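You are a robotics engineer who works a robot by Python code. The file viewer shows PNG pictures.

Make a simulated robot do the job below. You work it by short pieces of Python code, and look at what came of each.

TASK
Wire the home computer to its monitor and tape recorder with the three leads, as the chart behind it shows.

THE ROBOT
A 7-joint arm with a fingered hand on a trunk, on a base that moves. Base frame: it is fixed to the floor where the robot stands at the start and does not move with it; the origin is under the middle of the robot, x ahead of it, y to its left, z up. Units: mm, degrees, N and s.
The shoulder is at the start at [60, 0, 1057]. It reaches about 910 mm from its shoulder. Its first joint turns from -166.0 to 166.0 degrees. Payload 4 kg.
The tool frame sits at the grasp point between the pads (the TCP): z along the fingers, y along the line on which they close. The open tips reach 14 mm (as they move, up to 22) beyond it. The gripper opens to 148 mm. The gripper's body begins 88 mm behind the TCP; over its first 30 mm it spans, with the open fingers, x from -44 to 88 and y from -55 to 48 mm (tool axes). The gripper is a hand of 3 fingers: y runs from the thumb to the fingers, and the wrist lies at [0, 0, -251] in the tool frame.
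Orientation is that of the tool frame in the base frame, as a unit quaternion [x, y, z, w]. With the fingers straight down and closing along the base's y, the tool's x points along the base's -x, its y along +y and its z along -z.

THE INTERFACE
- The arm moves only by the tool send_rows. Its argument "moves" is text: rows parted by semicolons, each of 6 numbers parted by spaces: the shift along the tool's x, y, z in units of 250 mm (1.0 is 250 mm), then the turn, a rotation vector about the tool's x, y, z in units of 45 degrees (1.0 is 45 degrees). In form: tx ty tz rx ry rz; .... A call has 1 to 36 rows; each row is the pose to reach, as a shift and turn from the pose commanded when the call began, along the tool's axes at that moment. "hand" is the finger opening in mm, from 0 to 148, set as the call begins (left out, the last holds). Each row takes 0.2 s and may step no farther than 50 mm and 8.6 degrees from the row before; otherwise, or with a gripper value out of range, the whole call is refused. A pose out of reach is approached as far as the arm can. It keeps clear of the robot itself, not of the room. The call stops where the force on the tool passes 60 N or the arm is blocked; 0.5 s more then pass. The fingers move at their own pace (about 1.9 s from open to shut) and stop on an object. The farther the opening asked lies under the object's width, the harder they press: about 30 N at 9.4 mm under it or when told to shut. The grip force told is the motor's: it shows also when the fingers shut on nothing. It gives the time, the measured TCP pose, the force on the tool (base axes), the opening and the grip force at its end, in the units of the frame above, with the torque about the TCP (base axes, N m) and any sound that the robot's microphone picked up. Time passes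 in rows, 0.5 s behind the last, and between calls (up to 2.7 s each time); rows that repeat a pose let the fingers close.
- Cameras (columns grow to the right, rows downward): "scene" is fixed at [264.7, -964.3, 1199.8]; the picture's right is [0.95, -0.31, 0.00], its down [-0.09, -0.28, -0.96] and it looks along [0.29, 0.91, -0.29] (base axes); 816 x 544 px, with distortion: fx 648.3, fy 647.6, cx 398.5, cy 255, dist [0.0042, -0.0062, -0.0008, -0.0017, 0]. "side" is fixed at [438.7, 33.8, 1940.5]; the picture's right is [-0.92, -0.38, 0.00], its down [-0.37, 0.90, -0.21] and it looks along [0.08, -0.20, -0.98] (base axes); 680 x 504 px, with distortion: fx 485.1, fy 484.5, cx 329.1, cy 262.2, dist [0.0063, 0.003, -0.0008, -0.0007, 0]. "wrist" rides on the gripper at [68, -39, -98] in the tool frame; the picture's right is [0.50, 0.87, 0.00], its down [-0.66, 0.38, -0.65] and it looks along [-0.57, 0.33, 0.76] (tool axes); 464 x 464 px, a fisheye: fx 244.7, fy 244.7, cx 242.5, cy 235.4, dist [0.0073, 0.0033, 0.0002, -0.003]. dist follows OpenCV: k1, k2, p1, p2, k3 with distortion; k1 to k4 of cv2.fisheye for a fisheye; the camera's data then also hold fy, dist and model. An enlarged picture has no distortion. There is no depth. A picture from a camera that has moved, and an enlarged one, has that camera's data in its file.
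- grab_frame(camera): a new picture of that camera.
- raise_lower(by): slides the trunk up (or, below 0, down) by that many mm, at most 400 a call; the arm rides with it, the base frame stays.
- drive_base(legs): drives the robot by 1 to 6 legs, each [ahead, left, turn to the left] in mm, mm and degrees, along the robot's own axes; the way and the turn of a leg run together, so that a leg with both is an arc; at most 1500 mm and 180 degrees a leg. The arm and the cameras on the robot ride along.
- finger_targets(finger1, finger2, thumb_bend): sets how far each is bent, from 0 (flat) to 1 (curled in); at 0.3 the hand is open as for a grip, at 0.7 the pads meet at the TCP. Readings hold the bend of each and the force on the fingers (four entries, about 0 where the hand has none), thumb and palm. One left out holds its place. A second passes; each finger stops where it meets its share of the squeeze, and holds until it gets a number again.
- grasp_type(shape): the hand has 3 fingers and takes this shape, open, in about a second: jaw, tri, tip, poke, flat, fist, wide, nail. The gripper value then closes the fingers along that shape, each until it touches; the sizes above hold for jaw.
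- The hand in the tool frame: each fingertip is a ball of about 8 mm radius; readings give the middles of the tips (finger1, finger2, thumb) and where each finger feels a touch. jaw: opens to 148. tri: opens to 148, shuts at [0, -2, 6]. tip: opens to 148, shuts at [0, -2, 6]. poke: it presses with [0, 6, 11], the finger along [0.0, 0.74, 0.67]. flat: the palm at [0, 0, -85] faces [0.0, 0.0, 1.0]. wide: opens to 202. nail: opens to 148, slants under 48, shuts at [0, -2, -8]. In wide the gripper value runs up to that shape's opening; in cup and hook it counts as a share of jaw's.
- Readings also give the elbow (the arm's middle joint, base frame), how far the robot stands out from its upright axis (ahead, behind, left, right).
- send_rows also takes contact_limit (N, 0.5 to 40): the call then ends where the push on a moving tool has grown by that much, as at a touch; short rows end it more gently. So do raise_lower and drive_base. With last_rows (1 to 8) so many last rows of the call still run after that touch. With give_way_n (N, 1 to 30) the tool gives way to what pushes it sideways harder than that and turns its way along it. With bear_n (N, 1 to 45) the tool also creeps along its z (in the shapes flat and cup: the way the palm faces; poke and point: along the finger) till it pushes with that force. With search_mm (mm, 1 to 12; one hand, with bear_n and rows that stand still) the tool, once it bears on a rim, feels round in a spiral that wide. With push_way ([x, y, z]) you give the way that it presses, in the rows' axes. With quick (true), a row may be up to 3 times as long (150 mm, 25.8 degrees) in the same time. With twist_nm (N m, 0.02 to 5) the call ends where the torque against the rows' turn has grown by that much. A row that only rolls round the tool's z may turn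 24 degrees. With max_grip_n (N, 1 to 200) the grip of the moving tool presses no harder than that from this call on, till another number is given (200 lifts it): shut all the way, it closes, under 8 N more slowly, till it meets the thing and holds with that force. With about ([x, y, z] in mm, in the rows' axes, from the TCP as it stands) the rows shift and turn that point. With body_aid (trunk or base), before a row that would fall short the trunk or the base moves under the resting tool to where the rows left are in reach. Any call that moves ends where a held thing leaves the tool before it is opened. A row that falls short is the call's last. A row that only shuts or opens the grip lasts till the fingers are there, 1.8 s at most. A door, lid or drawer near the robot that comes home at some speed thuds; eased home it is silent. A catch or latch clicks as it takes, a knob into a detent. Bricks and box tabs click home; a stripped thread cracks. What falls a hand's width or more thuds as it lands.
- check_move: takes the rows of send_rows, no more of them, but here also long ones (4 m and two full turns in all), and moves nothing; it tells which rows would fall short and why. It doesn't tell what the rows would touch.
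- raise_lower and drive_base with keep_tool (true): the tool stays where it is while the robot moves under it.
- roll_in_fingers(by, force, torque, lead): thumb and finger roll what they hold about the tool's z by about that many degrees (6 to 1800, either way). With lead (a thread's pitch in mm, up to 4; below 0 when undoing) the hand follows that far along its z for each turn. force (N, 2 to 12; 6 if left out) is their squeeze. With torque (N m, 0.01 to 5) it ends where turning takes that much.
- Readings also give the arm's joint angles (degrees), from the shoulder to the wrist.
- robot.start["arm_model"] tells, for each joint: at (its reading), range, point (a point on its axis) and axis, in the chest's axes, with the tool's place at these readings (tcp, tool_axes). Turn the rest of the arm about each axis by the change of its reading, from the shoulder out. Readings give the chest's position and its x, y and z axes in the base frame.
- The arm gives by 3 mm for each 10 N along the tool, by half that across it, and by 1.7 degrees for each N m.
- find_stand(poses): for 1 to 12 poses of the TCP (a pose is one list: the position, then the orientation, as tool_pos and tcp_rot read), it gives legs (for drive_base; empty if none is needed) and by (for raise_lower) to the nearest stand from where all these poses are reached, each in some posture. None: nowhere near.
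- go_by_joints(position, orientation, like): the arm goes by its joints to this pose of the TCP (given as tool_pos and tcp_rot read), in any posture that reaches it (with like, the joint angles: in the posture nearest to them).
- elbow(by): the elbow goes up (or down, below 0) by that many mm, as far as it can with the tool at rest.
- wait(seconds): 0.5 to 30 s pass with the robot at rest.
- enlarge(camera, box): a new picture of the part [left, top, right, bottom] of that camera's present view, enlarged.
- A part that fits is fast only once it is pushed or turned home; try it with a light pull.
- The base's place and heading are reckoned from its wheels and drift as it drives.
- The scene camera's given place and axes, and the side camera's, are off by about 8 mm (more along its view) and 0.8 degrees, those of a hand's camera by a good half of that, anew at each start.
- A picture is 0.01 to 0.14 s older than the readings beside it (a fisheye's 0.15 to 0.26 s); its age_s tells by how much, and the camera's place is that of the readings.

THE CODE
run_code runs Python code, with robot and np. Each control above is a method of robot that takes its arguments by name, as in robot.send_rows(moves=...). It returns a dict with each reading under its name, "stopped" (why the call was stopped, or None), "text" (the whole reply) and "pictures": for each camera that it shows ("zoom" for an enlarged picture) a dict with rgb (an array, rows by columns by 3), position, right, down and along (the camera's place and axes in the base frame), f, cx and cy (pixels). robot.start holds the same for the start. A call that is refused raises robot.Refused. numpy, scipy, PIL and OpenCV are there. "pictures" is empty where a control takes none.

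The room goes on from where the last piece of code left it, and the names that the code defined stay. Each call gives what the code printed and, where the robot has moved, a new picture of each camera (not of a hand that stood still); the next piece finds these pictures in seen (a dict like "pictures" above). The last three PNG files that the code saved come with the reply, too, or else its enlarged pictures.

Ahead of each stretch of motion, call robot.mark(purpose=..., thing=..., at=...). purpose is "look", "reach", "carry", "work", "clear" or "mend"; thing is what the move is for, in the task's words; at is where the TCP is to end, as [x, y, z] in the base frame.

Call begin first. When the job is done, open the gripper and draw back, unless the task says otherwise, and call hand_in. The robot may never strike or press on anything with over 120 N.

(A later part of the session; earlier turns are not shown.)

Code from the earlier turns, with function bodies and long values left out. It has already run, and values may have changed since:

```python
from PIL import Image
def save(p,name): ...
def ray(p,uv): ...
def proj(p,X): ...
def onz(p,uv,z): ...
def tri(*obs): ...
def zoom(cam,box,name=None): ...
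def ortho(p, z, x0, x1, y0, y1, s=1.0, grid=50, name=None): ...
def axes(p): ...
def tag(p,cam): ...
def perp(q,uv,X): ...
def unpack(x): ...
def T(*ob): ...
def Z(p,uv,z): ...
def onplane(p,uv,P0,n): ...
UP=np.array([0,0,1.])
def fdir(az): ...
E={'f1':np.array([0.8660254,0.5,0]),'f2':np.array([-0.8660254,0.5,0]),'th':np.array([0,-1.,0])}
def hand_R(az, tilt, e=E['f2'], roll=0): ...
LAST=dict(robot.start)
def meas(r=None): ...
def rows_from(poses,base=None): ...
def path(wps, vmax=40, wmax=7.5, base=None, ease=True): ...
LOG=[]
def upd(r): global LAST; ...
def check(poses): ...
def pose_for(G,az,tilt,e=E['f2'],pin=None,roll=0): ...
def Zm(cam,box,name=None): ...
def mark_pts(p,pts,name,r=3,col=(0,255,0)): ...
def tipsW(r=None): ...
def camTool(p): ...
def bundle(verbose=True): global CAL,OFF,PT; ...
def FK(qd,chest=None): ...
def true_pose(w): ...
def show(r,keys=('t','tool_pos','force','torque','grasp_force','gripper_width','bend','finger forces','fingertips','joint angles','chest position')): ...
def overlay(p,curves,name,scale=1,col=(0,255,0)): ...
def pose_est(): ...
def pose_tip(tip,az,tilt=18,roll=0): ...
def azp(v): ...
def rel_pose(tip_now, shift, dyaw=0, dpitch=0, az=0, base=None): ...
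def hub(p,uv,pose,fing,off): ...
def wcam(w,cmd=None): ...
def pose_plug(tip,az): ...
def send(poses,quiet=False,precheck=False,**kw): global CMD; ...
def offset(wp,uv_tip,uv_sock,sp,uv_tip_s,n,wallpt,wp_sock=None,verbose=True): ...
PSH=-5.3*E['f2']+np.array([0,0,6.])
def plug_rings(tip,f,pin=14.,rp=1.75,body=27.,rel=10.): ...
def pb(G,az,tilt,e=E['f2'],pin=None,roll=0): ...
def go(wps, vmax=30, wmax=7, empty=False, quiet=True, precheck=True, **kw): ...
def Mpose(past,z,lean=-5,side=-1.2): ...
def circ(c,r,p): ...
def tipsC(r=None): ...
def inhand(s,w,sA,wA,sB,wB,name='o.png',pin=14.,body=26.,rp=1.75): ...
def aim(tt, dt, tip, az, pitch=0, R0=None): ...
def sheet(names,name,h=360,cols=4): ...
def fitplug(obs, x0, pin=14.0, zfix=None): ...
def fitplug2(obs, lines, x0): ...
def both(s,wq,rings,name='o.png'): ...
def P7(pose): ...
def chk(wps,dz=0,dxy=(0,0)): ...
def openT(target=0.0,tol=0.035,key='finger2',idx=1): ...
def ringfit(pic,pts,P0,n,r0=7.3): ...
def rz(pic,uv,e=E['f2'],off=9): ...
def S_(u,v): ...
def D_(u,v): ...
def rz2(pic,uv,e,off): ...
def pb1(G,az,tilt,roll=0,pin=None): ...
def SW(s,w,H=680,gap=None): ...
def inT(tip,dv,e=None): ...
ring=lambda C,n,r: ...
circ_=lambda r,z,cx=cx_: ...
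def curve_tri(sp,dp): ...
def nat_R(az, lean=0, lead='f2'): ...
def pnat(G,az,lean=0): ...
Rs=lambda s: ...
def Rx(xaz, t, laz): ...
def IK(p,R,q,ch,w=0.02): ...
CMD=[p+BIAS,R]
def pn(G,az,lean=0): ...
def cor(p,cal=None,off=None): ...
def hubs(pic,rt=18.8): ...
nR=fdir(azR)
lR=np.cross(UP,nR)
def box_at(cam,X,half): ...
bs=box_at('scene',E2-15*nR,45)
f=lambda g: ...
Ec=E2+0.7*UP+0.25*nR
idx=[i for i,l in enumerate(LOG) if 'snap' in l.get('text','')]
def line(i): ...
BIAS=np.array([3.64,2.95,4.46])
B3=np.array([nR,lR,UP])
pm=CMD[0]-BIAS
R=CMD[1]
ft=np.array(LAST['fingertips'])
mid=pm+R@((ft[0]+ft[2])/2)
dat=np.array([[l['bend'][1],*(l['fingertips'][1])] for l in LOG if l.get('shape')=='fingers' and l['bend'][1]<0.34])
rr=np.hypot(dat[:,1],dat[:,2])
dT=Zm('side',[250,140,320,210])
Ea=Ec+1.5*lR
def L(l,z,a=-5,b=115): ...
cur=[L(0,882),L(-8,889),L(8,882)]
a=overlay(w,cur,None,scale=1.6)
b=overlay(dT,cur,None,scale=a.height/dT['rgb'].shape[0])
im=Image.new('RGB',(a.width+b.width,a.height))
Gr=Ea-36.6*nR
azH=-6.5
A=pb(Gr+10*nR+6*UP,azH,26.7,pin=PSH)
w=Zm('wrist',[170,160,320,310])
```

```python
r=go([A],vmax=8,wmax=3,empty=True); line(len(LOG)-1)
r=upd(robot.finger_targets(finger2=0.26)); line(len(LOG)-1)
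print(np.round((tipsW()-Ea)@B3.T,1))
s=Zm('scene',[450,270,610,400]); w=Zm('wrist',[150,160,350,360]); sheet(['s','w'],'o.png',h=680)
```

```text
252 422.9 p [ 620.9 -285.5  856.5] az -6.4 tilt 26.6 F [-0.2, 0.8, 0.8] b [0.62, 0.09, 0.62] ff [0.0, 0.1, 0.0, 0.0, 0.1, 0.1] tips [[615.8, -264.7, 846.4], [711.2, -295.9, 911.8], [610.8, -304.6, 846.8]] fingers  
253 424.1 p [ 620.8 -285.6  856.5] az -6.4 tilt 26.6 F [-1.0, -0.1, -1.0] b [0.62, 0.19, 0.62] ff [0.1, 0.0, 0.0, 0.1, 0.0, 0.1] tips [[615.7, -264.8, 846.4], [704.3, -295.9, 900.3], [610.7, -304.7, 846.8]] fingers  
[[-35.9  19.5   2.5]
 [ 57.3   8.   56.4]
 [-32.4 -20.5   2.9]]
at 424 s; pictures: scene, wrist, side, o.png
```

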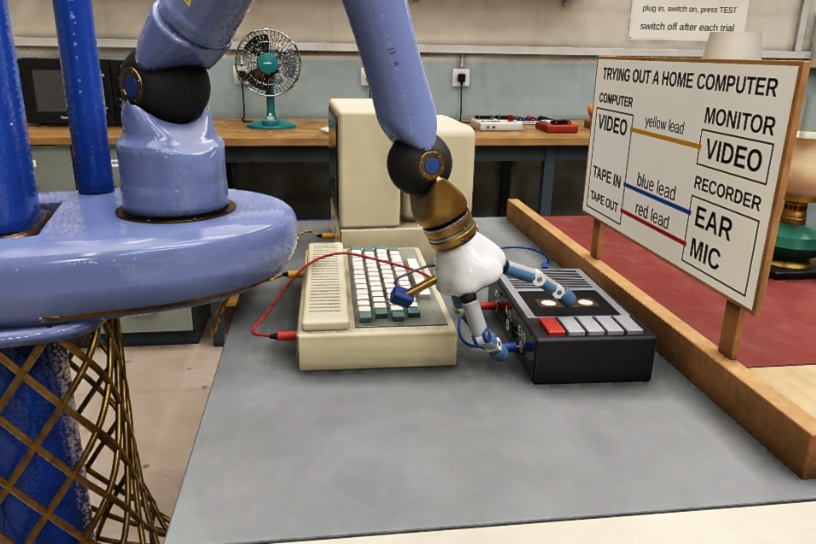

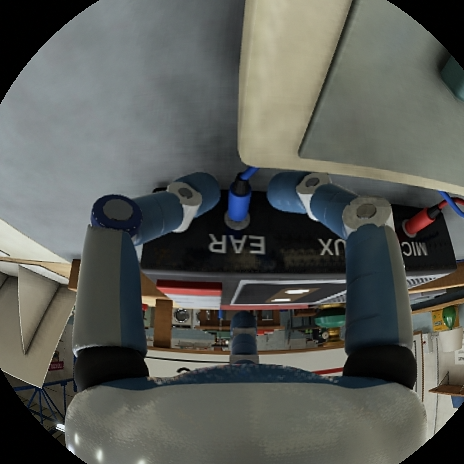

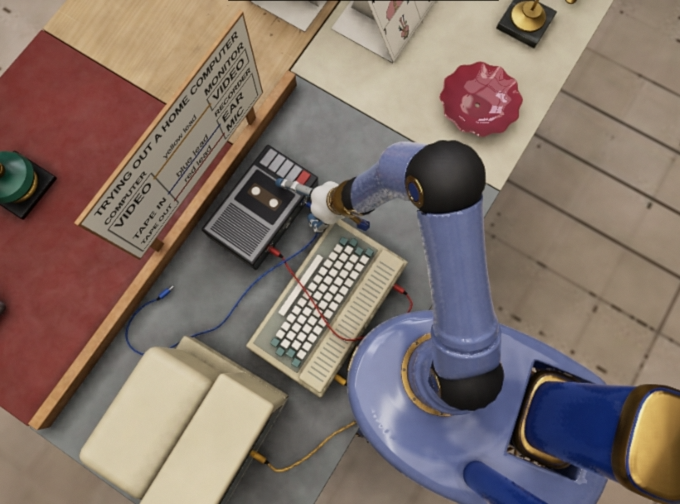

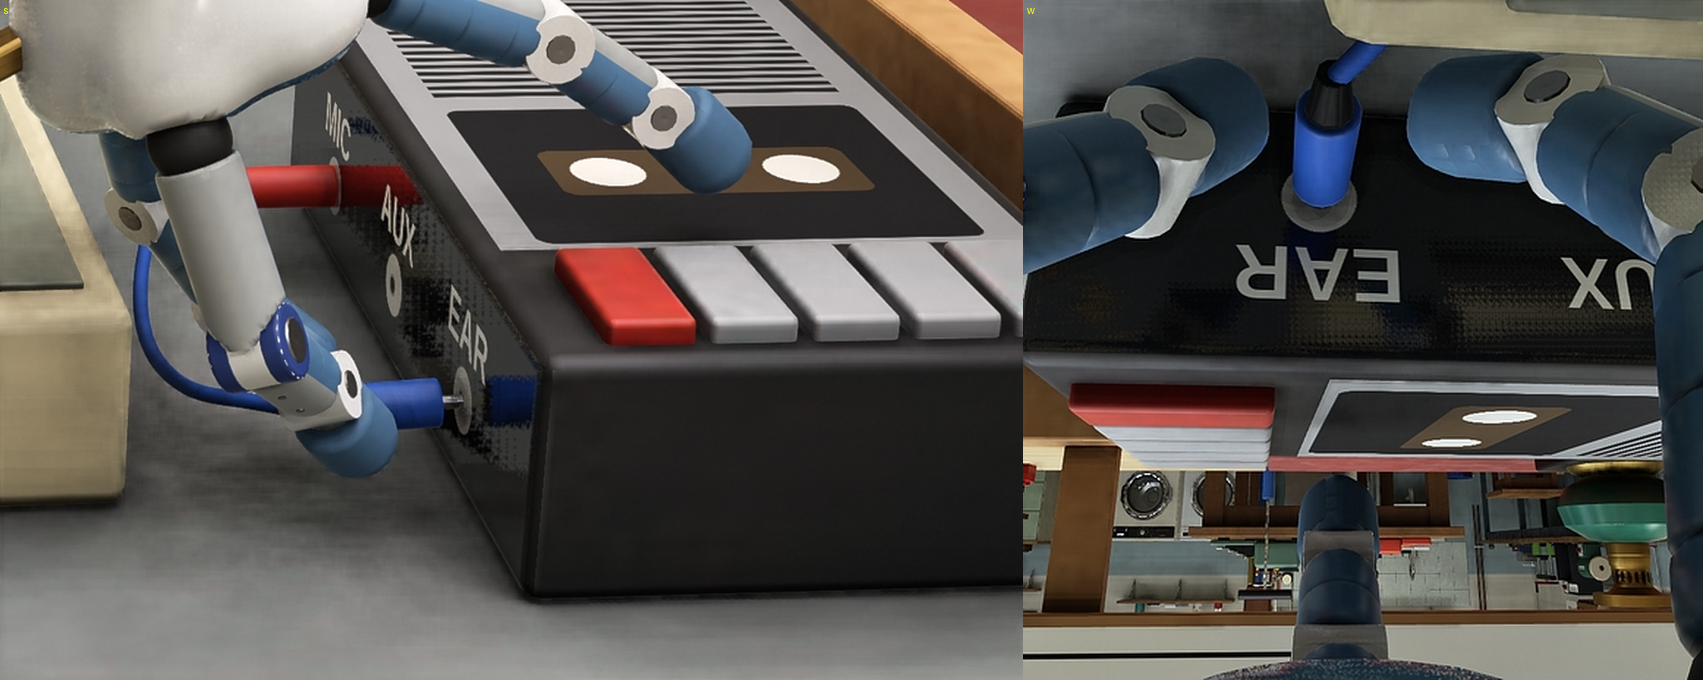

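```python
Bp=pb(Gr-2.6*nR-0.5*UP,azH,20.2,pin=PSH)
robot.mark(purpose='reach',thing='blue lead plug in recorder EAR (hold the recorder with one finger)',at=list(map(float,Bp[0]-BIAS)))
r=send(path([Bp],vmax=3,wmax=1.3),contact_limit=16,quiet=True); line(len(LOG)-1); print(r.get('stopped'))
print(np.round((tipsW()-Ea)@B3.T,1))
s=Zm('scene',[450,270,610,400]); w=Zm('wrist',[150,160,350,360]); sheet(['s','w'],'o.png',h=680)
```

```text
254 425.9 p [ 610.2 -283.3  853.2] az -6.4 tilt 21.3 F [0.1, 0.2, 5.0] b [0.62, 0.19, 0.62] ff [0.1, 4.5, 0.0, 0.0, 0.0, 0.0] tips [[604.2, -262.4, 843.8], [697.8, -293.4, 888.2], [599.2, -302.3, 844.2]] fingers  
None
[[-47.7  19.4  -0.1]
 [ 50.4   9.   44.3]
 [-44.1 -20.6   0.3]]
at 426 s; pictures: scene, wrist, side, o.png
```

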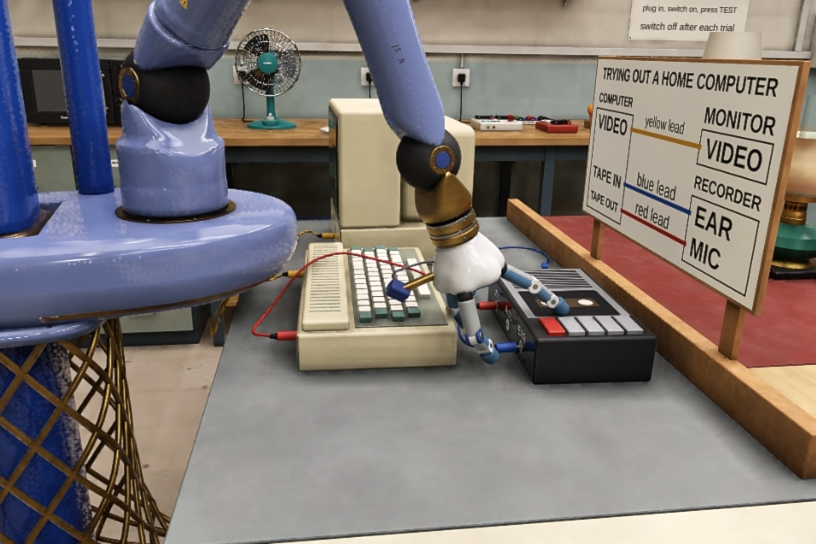

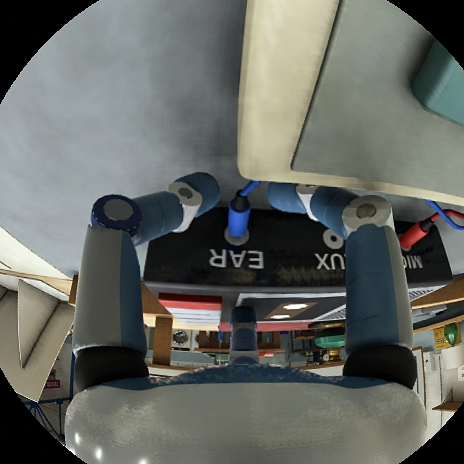

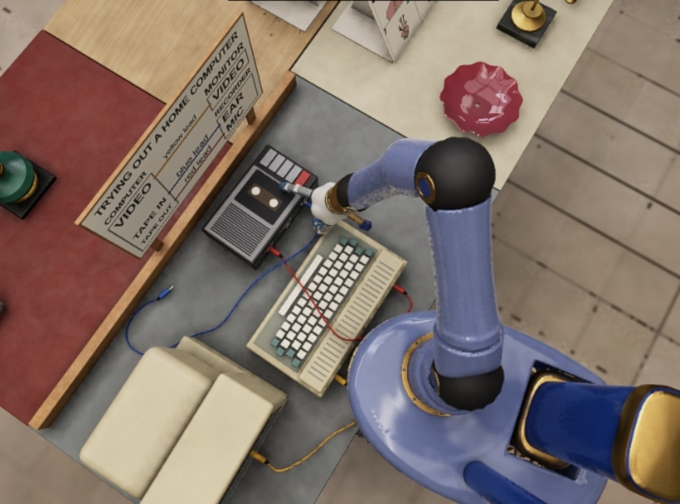

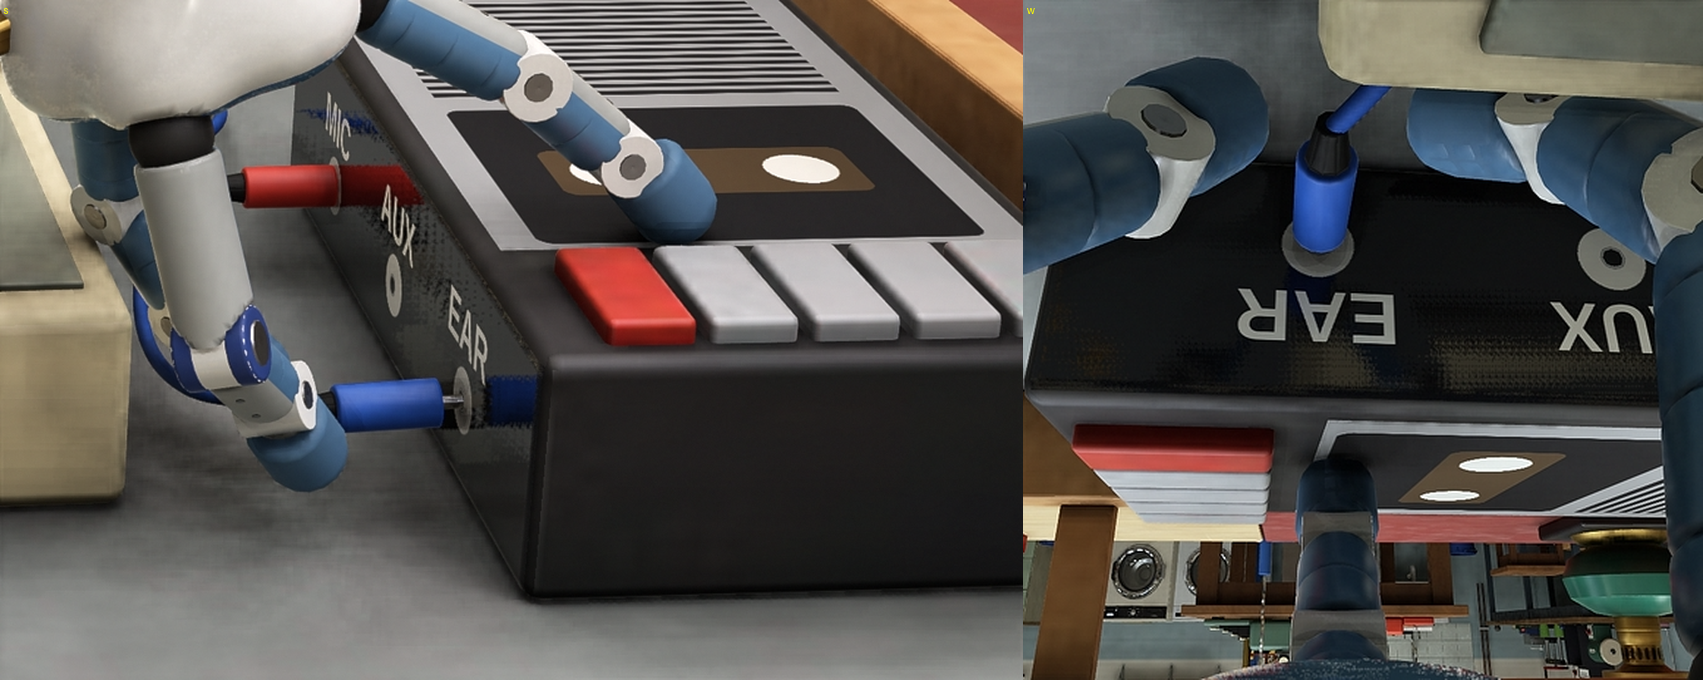

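```python
Bp=pb(Gr-2.4*nR-3.0*UP+0.5*lR,azH,18.8,pin=PSH)
robot.mark(purpose='reach',thing='blue lead plug in recorder EAR (pinch behind its body)',at=list(map(float,Bp[0]-BIAS)))
r=send(path([Bp],vmax=1.5,wmax=0.8),contact_limit=12,quiet=True); line(len(LOG)-1); print(r.get('stopped'))
print(np.round((tipsW()-Ea)@B3.T,1))
r=upd(robot.finger_targets(finger1=0.71,thumb_bend=0.70)); line(len(LOG)-1)
print(np.round((tipsW()-Ea)@B3.T,1)); show(r)
s=Zm('scene',bs); w=Zm('wrist',[170,160,320,310]); sheet(['s','w'],'o.png',h=680)
```

```text
255 426.7 p [ 609.4 -282.6  853.3] az -6.4 tilt 20.2 F [-3.2, 1.6, 8.0] b [0.62, 0.17, 0.62] ff [0.1, 7.8, 0.1, 0.0, 0.0, 0.0] tips [[603.3, -261.6, 844.1], [699.6, -292.8, 888.4], [598.2, -301.5, 844.5]] fingers  
None
[[-48.8  19.9   0.2]
 [ 52.    9.9  44.5]
 [-45.2 -20.1   0.6]]
256 428.0 p [ 609.3 -281.6  850.6] az -6.5 tilt 19.8 F [-4.0, 0.7, 5.8] b [0.67, 0.15, 0.7] ff [0.0, 4.9, 0.0, 0.1, 1.2, 0.1] tips [[607.5, -270.0, 842.5], [701.4, -292.9, 886.8], [605.4, -291.5, 840.6]] fingers  
[[-42.9  12.7  -1.4]
 [ 53.8  10.2  42.9]
 [-40.3  -8.8  -3.3]]
t 428.0 | tool_pos [609.3, -281.6, 850.6] | force [-4.0, 0.7, 5.8] | torque [-0.07, -0.5, -0.05] | grasp_force 2.9 | gripper_width 6.8 | bend [0.67, 0.15, 0.7] | finger forces [0.0, 4.9, 0.0, 0.1, 1.2, 0.1] | fingertips [[10.6, 7.0, 6.6], [-86.6, 49.1, -2.7], [0.0, -11.9, 8.5]] | joint angles [57.7, 42.9, 19.7, 122.1, -52.2, 1.6, -45.8] | chest position [174.9, -31.6, 1154.4]
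    mean force: [-3.48, 0.28, 6.28]
    touch: [-, [-85.3, 47.8, 2.3], [2.2, -5.6, 8.3]]
at 428 s; pictures: scene, wrist, side, o.png
```

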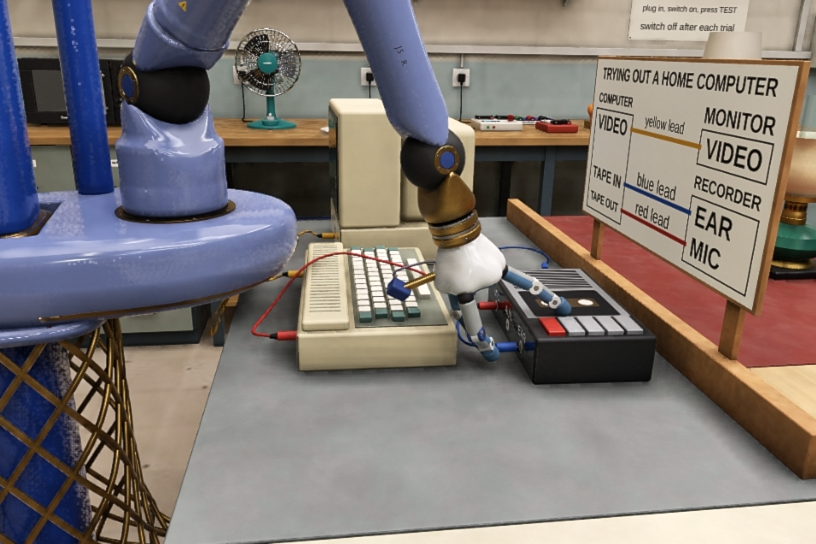

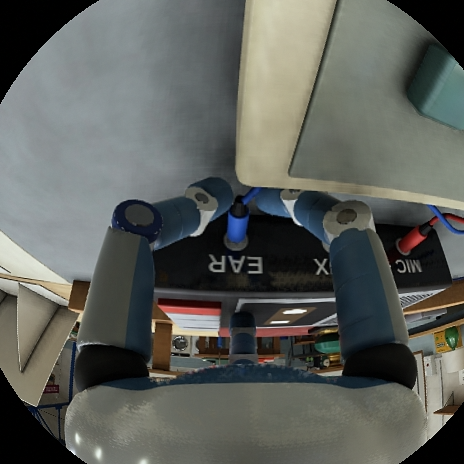

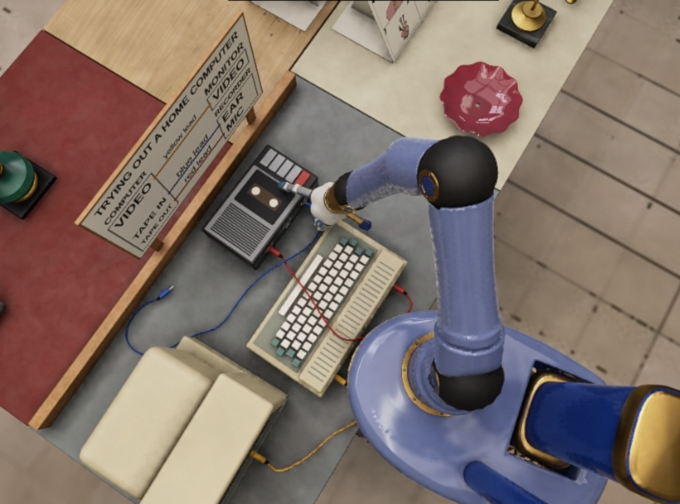

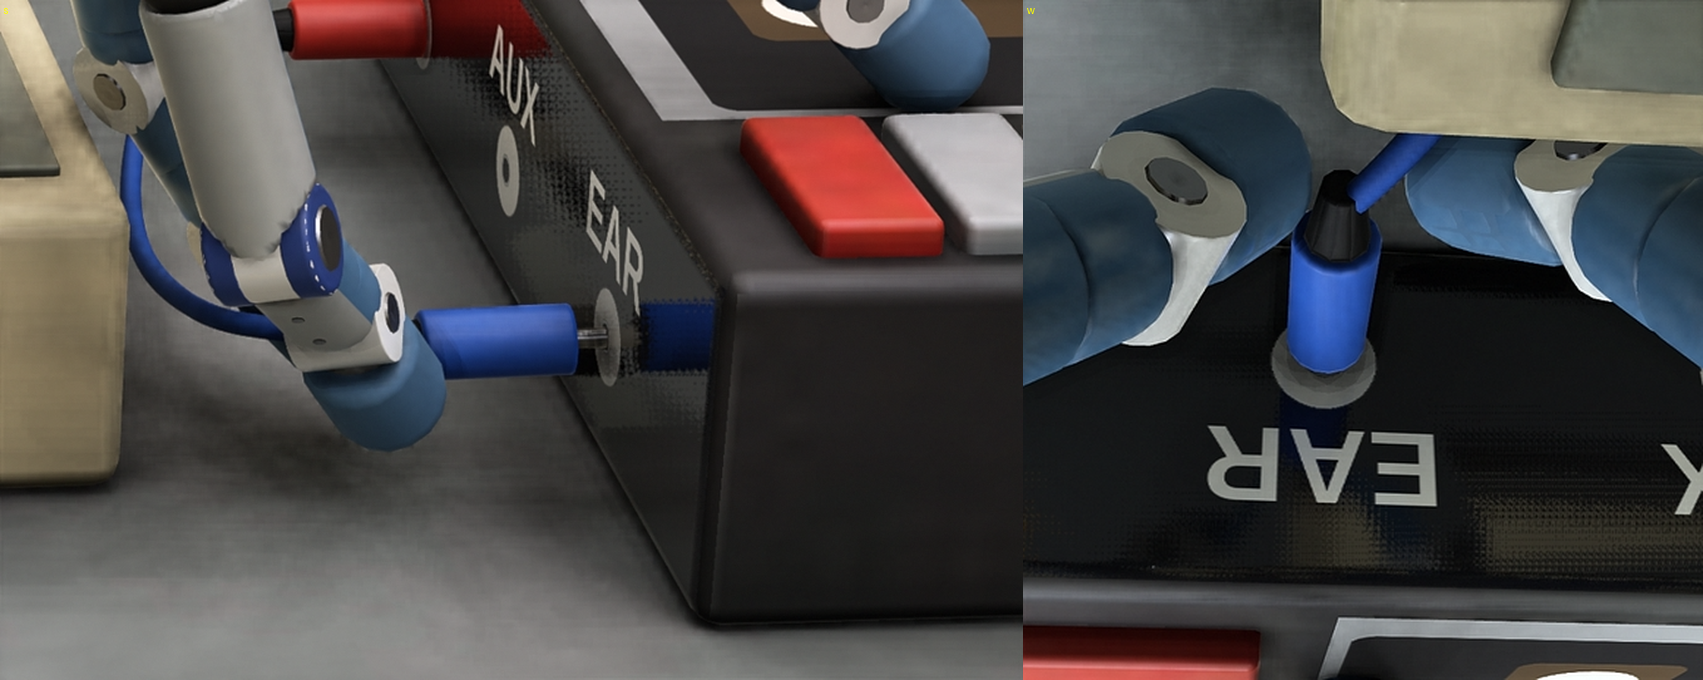

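```python
for i in (130,131,132,133,134,172,173,174,253,254,255,256):
    l=LOG[i]; print(i,l['grasp_force'],l['gripper_width'],l['fingertips'],[x for x in l['text'].split('\n') if x.split(':')[0] not in ('t','tool_pos','tcp_rot','force','torque','gripper_width','grasp_force','shape','bend','finger forces','fingertips','joint angles','elbow','trunk travel left (down, up)','robot x, y, heading','stands out','chest position','chest axes',"joints allow a turn about the tool's z of")])
import glob,os
print(os.getcwd(), len(os.listdir('.')), [f for f in os.listdir('.') if not f.endswith('.png')][:40])
```

```text
130 2.0 18.4 [[14.4, 10.2, 8.8], [-76.8, 44.2, 1.8], [-0.6, -21.0, 6.3]] ['mean force: [-1.74, 0.81, 4.82]', 'touch: [-, [-75.1, 43.4, 7.1], -]']
131 3.3 20.6 [[18.2, 9.7, 6.2], [-79.9, 46.5, 0.7], [-0.6, -21.0, 6.3]] ['touch: [-, [-78.4, 45.8, 5.5], -]']
132 4.6 20.6 [[18.2, 9.7, 6.2], [-81.8, 46.1, 0.9], [-0.6, -21.0, 6.3]] ['touch: [-, [-80.1, 44.6, 5.8], -]']
133 16.4 2.2 [[8.3, 7.5, 7.3], [-81.8, 45.5, 0.0], [-0.6, -7.7, 5.6]] ['mean force: [0.15, -0.85, 9.33]', 'touch: [[5.0, 2.4, 9.0], [-81.2, 45.0, 5.0], [2.5, -4.3, 8.2]]']
134 9.1 4.4 [[10.2, 5.0, 6.3], [-78.0, 42.9, 4.0], [0.1, -12.1, 9.0]] ['touch: [[6.5, 0.9, 8.3], [-76.4, 41.4, 8.9], [0.0, -6.2, 10.4]]', 'heard: snap']
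172 0.2 24.2 [[18.8, 11.5, 5.9], [-73.6, 42.8, 4.7], [0.6, -22.9, 6.2]] ['mean force: [-0.15, 0.19, 0.02]']
173 5.2 24.2 [[18.8, 11.5, 5.9], [-79.0, 44.8, 2.5], [0.6, -22.9, 6.2]] ['touch: [-, [-77.4, 43.9, 7.2], -]']
174 16.3 6.1 [[12.2, 10.5, 8.9], [-79.5, 46.2, 2.6], [-0.5, -5.4, 4.3]] ['mean force: [2.16, -1.76, 10.03]', 'touch: [[7.9, 9.7, 9.5], [-77.0, 44.6, 5.7], [2.3, -0.9, 6.7]]']
253 0.1 24.9 [[19.7, 11.9, 5.7], [-82.6, 46.6, -1.5], [-0.1, -23.1, 5.2]] ['mean force: [-0.3, -0.19, -0.11]']
254 2.1 24.9 [[19.7, 11.9, 5.7], [-82.3, 47.2, -0.6], [-0.1, -23.1, 5.2]] ['touch: [-, [-81.5, 46.3, 5.2], -]']
255 3.7 25.3 [[19.7, 11.9, 5.7], [-84.3, 48.6, -1.6], [-0.1, -23.1, 5.2]] ['touch: [-, [-82.3, 47.3, 4.0], -]']
256 2.9 6.8 [[10.6, 7.0, 6.6], [-86.6, 49.1, -2.7], [0.0, -11.9, 8.5]] ['mean force: [-3.48, 0.28, 6.28]', 'touch: [-, [-85.3, 47.8, 2.3], [2.2, -5.6, 8.3]]']
/workdir/runs/start0 140 ['now.json', '.link', '.new', '.mark', '.shown', 'printed.txt', 'pics']
at 428 s; pictures: none, as the robot has not moved
```

```python
Bp=pb(Gr-1.4*nR-1.8*UP-0.3*lR,azH,19.0,pin=PSH)
robot.mark(purpose='reach',thing='blue lead plug in recorder EAR (pinch behind its body, hold the recorder)',at=list(map(float,Bp[0]-BIAS)))
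r=send([Bp],max_grip_n=22,quiet=True); line(len(LOG)-1)
r=upd(robot.finger_targets(finger1=0.66,thumb_bend=0.66,finger2=0.24)); line(len(LOG)-1)
print(np.round((tipsW()-Ea)@B3.T,1)); show(r)
s=Zm('scene',bs); w=Zm('wrist',[170,160,320,310]); sheet(['s','w'],'o.png',h=680)
```

```text
257 428.7 p [ 608.5 -283.7  851.8] az -6.6 tilt 19.2 F [-6.0, -0.4, 2.3] b [0.68, 0.15, 0.7] ff [4.9, 3.7, 0.0, 0.1, 9.5, 0.1] tips [[608.7, -273.0, 842.9], [700.9, -295.1, 887.1], [605.9, -289.7, 845.4]] fingers  
258 429.6 p [ 610.9 -282.5  853.6] az -6.4 tilt 19.9 F [0.2, -0.9, 6.8] b [0.66, 0.18, 0.66] ff [0.0, 6.6, 0.0, 0.1, 0.0, 0.0] tips [[609.4, -269.0, 845.0], [700.5, -293.0, 887.1], [604.3, -295.3, 845.7]] fingers  
[[-41.2  14.    1.1]
 [ 52.9  10.   43.2]
 [-40.6 -12.7   1.8]]
t 429.6 | tool_pos [610.9, -282.5, 853.6] | force [0.2, -0.9, 6.8] | torque [-0.05, -0.57, -0.01] | grasp_force 2.5 | gripper_width 11.5 | bend [0.66, 0.18, 0.66] | finger forces [0.0, 6.6, 0.0, 0.1, 0.0, 0.0] | fingertips [[11.6, 8.6, 7.1], [-83.5, 47.8, -0.8], [-0.2, -15.4, 5.7]] | joint angles [58.5, 42.8, 20.8, 121.8, -52.1, 2.4, -46.0] | chest position [175.2, -31.6, 1154.4]
    mean force: [-1.98, 0.06, 5.64]
    touch: [-, [-82.4, 47.2, 3.6], -]
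at 430 s; pictures: scene, wrist, side, o.png
```

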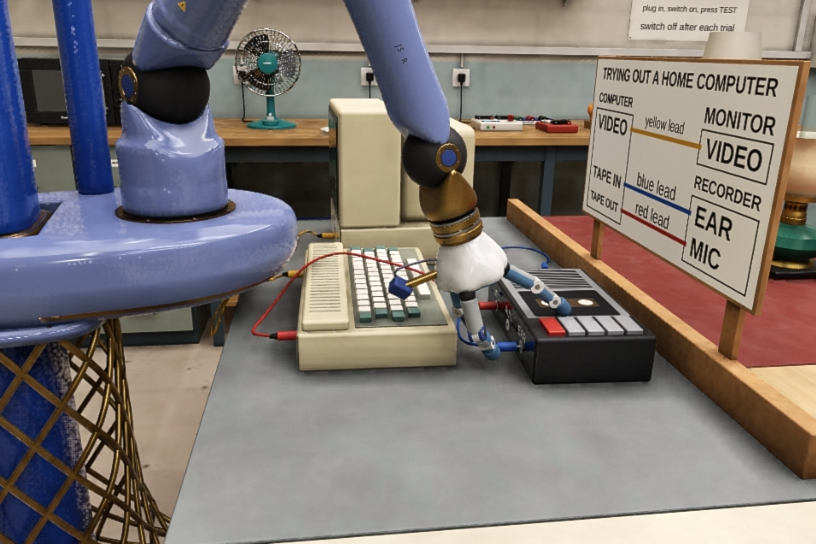

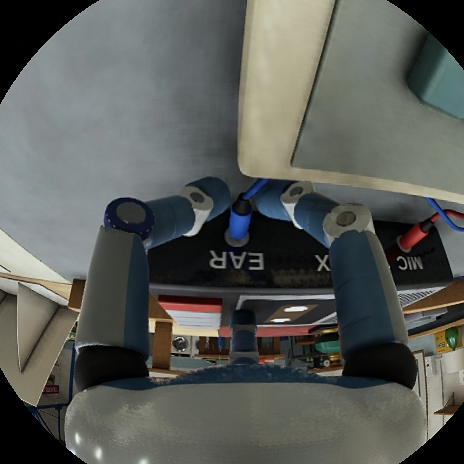

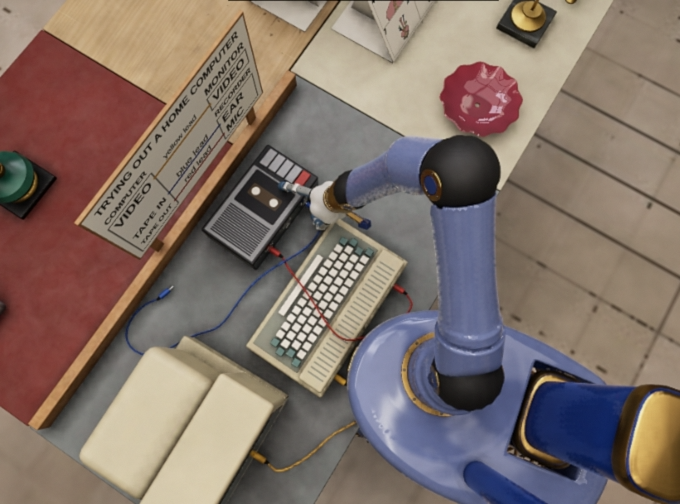

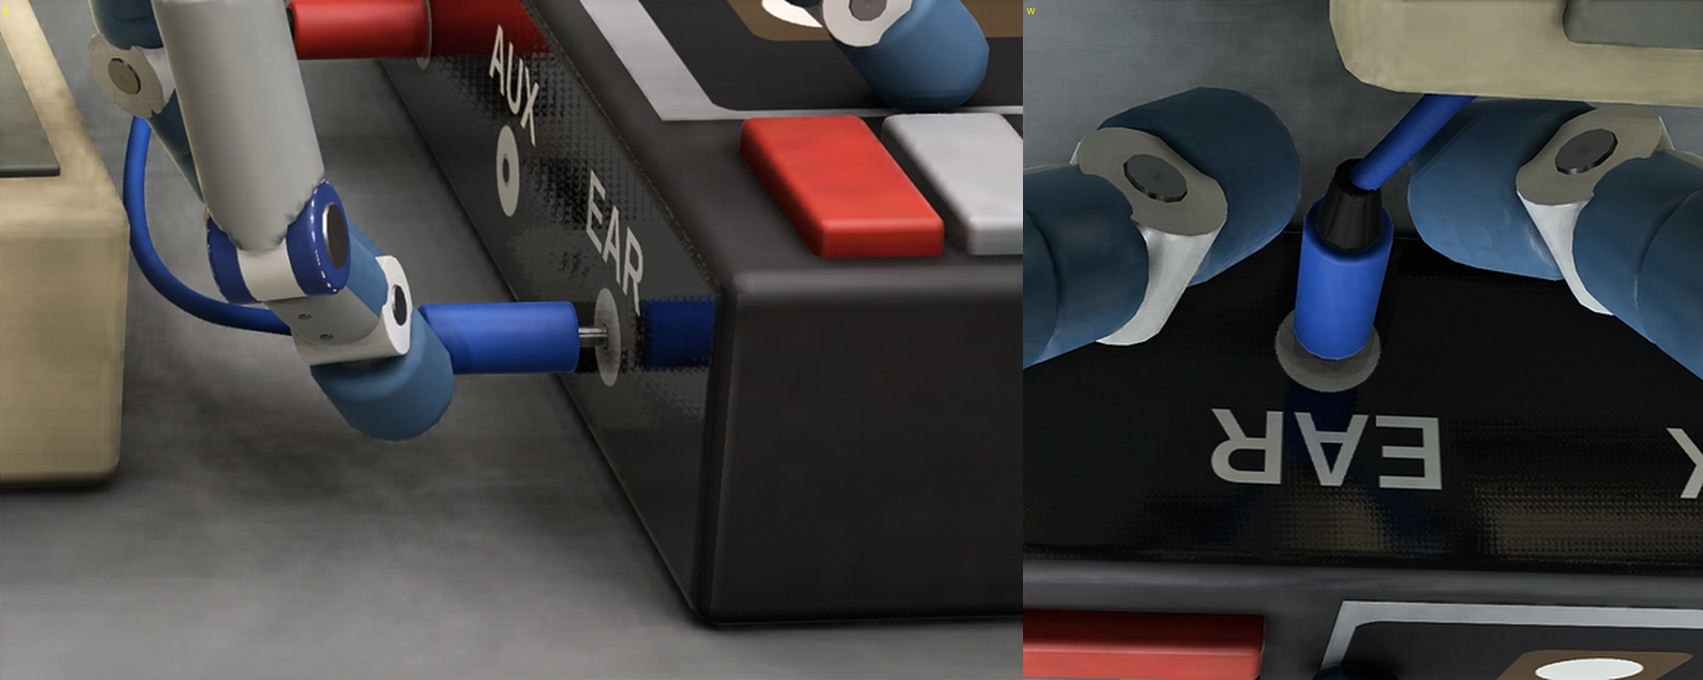

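```python
r=upd(robot.finger_targets(finger1=0.71,thumb_bend=0.70,finger2=0.29)); line(len(LOG)-1)
print(np.round((tipsW()-Ea)@B3.T,1)); show(r)
s=Zm('scene',bs); w=Zm('wrist',[170,160,320,310]); sheet(['s','w'],'o.png',h=680)
```

```text
259 430.7 p [ 610.2 -284.1  853.9] az -6.4 tilt 19.8 F [-2.0, -1.0, 7.5] b [0.69, 0.17, 0.7] ff [9.4, 7.4, 0.0, 0.0, 11.5, 0.0] tips [[609.4, -275.0, 846.8], [699.9, -294.6, 887.2], [607.8, -291.0, 846.8]] fingers  
[[-39.9   8.2   2.9]
 [ 52.6   8.3  43.3]
 [-38.1  -7.8   2.9]]
t 430.7 | tool_pos [610.2, -284.1, 853.9] | force [-2.0, -1.0, 7.5] | torque [-0.04, -0.6, -0.05] | grasp_force 13.2 | gripper_width 1.8 | bend [0.69, 0.17, 0.7] | finger forces [9.4, 7.4, 0.0, 0.0, 11.5, 0.0] | fingertips [[8.0, 5.7, 6.1], [-83.5, 47.8, -0.8], [-0.2, -8.1, 6.1]] | joint angles [58.6, 42.7, 20.7, 121.9, -52.1, 2.4, -46.0] | chest position [174.9, -31.6, 1154.4]
    mean force: [-1.16, -0.33, 6.96]
    touch: [[6.0, 2.0, 7.0], [-82.5, 46.8, 3.3], [1.3, -3.6, 7.7]]
at 431 s; pictures: scene, wrist, side, o.png
```

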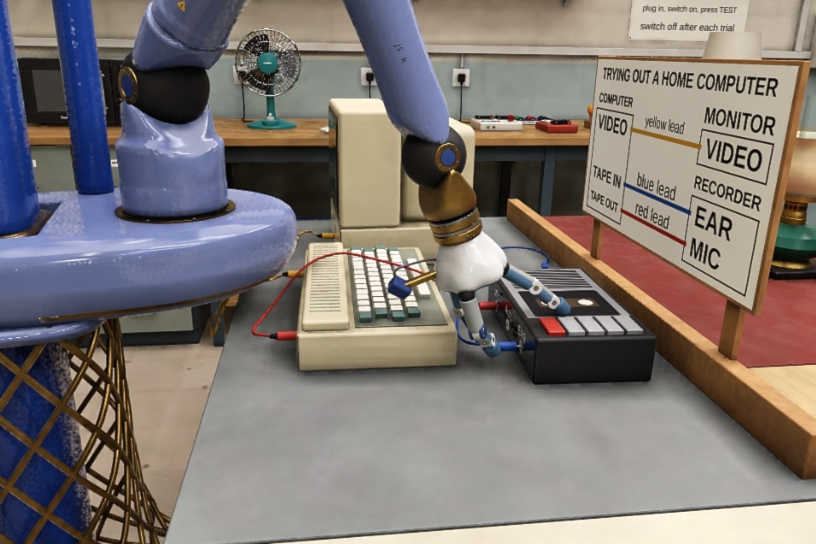

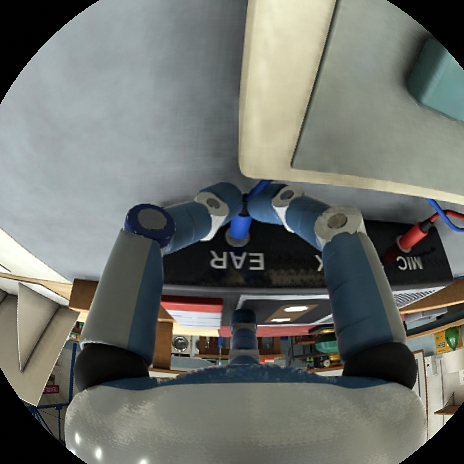

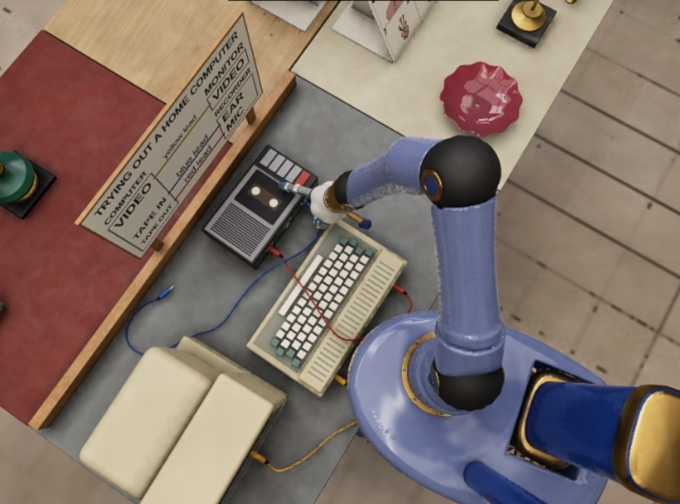

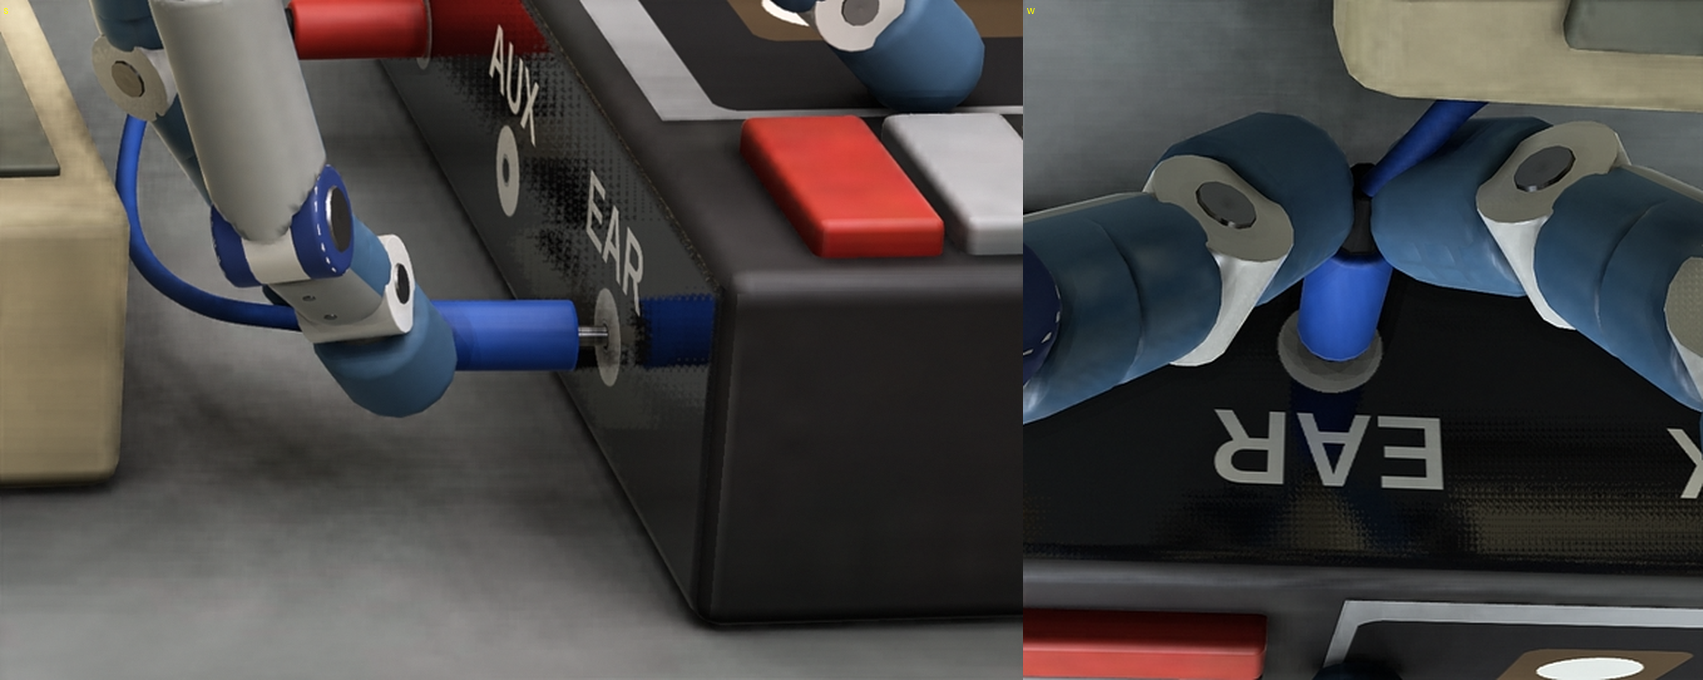

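```python
G0=Gr-1.4*nR-1.8*UP-0.3*lR
P1=pb(G0+3*nR-1.0*UP,azH,19.8,pin=PSH); P2=pb(G0+12.3*nR-0.8*UP-0.3*lR,azH,23.4,pin=PSH)
robot.mark(purpose='work',thing='blue lead plug: press home in recorder EAR',at=list(map(float,P2[0]-BIAS)))
r=send(path([P1,P2],vmax=2.1,wmax=1.2),contact_limit=15,quiet=True); line(len(LOG)-1); show(r)
print(np.round((tipsW()-Ea)@B3.T,1))
s=Zm('scene',bs); w=Zm('wrist',[170,160,320,310]); sheet(['s','w'],'o.png',h=680)
```

```text
260 432.8 p [ 619.2 -285.3  851.6] az -6.8 tilt 23.9 F [-7.7, -0.8, 7.2] b [0.69, 0.21, 0.69] ff [6.6, 5.0, 0.0, 0.1, 8.6, 0.0] tips [[618.9, -276.6, 844.9], [703.4, -294.9, 887.4], [616.2, -294.5, 843.5]] fingers  
t 432.8 | tool_pos [619.2, -285.3, 851.6] | force [-7.7, -0.8, 7.2] | torque [-0.03, -0.28, -0.03] | grasp_force 11.0 | gripper_width 3.2 | bend [0.69, 0.21, 0.69] | finger forces [6.6, 5.0, 0.0, 0.1, 8.6, 0.0] | fingertips [[7.7, 5.5, 5.6], [-79.5, 46.3, 1.5], [-0.4, -10.7, 6.7]] | joint angles [53.0, 42.5, 13.7, 122.7, -50.9, -6.0, -45.5] | chest position [174.4, -31.7, 1154.4]
    touch: [[4.4, 0.7, 8.3], [-78.2, 45.4, 6.1], [1.1, -6.5, 8.2]]
[[-30.3   8.6   1. ]
 [ 56.2   8.7  43.5]
 [-29.1  -9.4  -0.4]]
at 433 s; pictures: scene, wrist, side, o.png
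```

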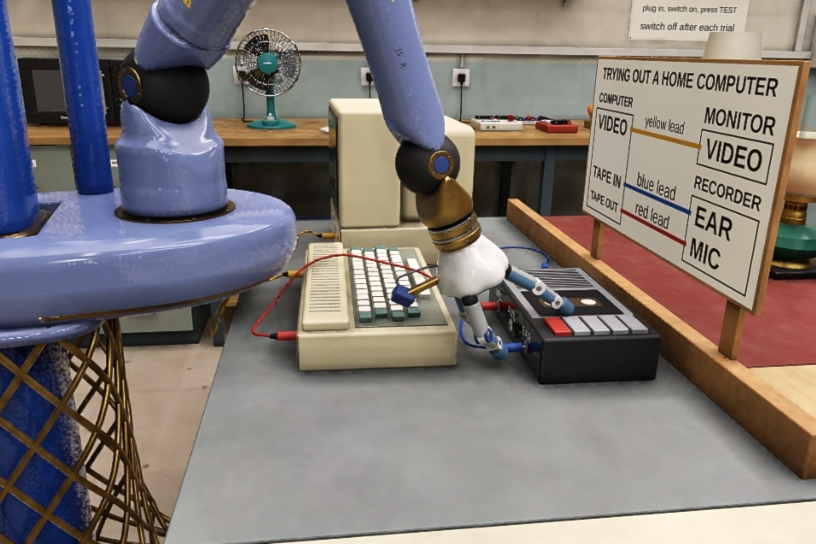

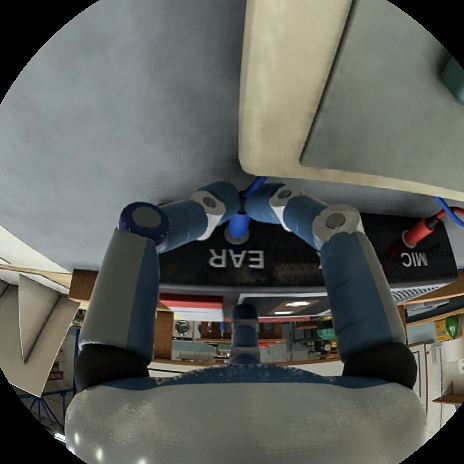

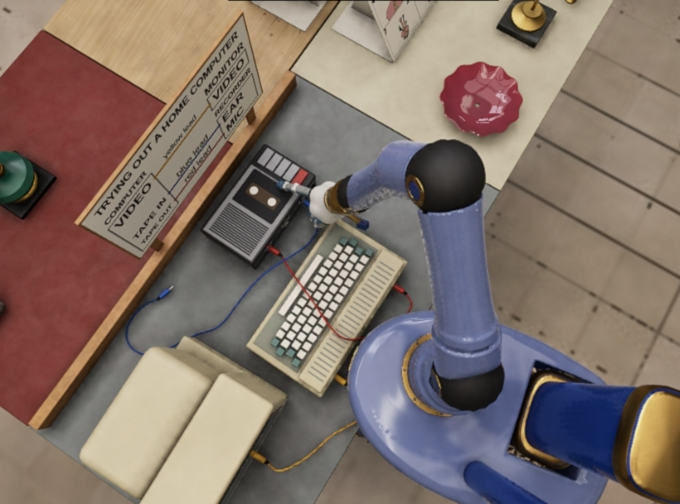

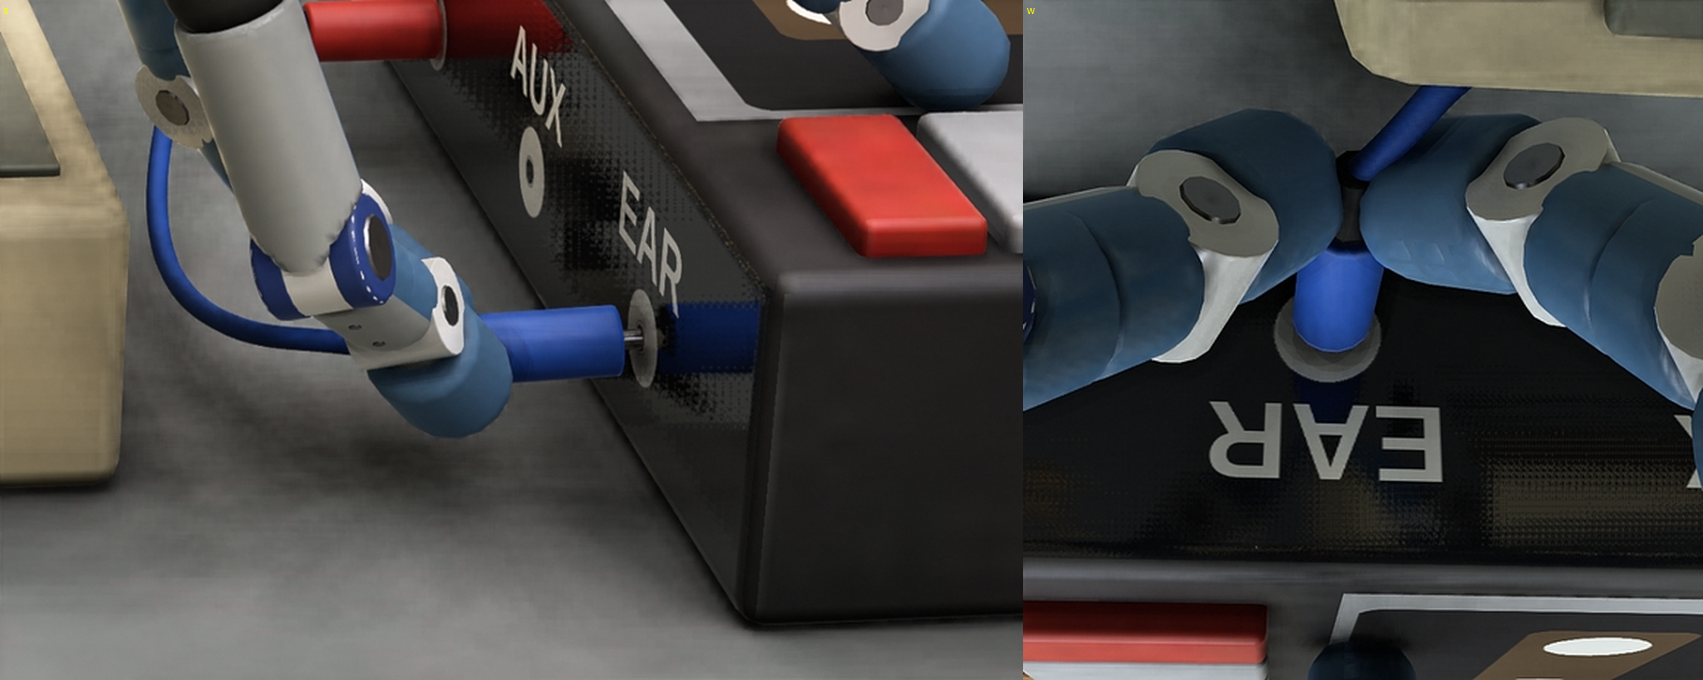

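```python
G1=G0+12.3*nR-0.8*UP-0.3*lR
P1=pb(G1+0.3*nR+0.0*UP,azH,23.5,pin=PSH); P2=pb(G1+1.0*nR,azH,24.0,pin=PSH)
robot.mark(purpose='work',thing='blue lead plug: press home in recorder EAR',at=list(map(float,P2[0]-BIAS)))
r=send([P1,P1,P2],max_grip_n=40,quiet=True); line(len(LOG)-1); show(r)
print(np.round((tipsW()-Ea)@B3.T,1))
s=Zm('scene',bs); w=Zm('wrist',[170,160,320,310]); sheet(['s','w'],'o.png',h=680)
```

```text
261 433.9 p [ 620.3 -286.9  853.1] az -6.9 tilt 24.3 F [-8.3, -1.3, 7.9] b [0.69, 0.23, 0.69] ff [12.6, 4.6, 0.0, 0.0, 17.5, 0.0] tips [[620.3, -276.9, 846.4], [704.2, -295.5, 888.7], [618.6, -290.7, 850.2]] fingers  
t 433.9 | tool_pos [620.3, -286.9, 853.1] | force [-8.3, -1.3, 7.9] | torque [-0.04, -0.19, -0.01] | grasp_force 17.4 | gripper_width 0.0 | bend [0.69, 0.23, 0.69] | finger forces [12.6, 4.6, 0.0, 0.0, 17.5, 0.0] | fingertips [[8.3, 6.7, 5.6], [-78.5, 47.0, 2.2], [0.0, -4.6, 2.1]] | joint angles [53.9, 42.6, 14.3, 122.8, -51.4, -6.3, -45.7] | chest position [174.3, -31.9, 1154.4]
    touch: [[6.0, 3.7, 8.3], [-74.6, 46.1, 8.1], [-0.2, -2.9, 7.8]]
[[-28.9   8.7   2.5]
 [ 57.    8.3  44.8]
 [-27.6  -5.2   6.3]]
at 434 s; pictures: scene, wrist, side, o.png
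```

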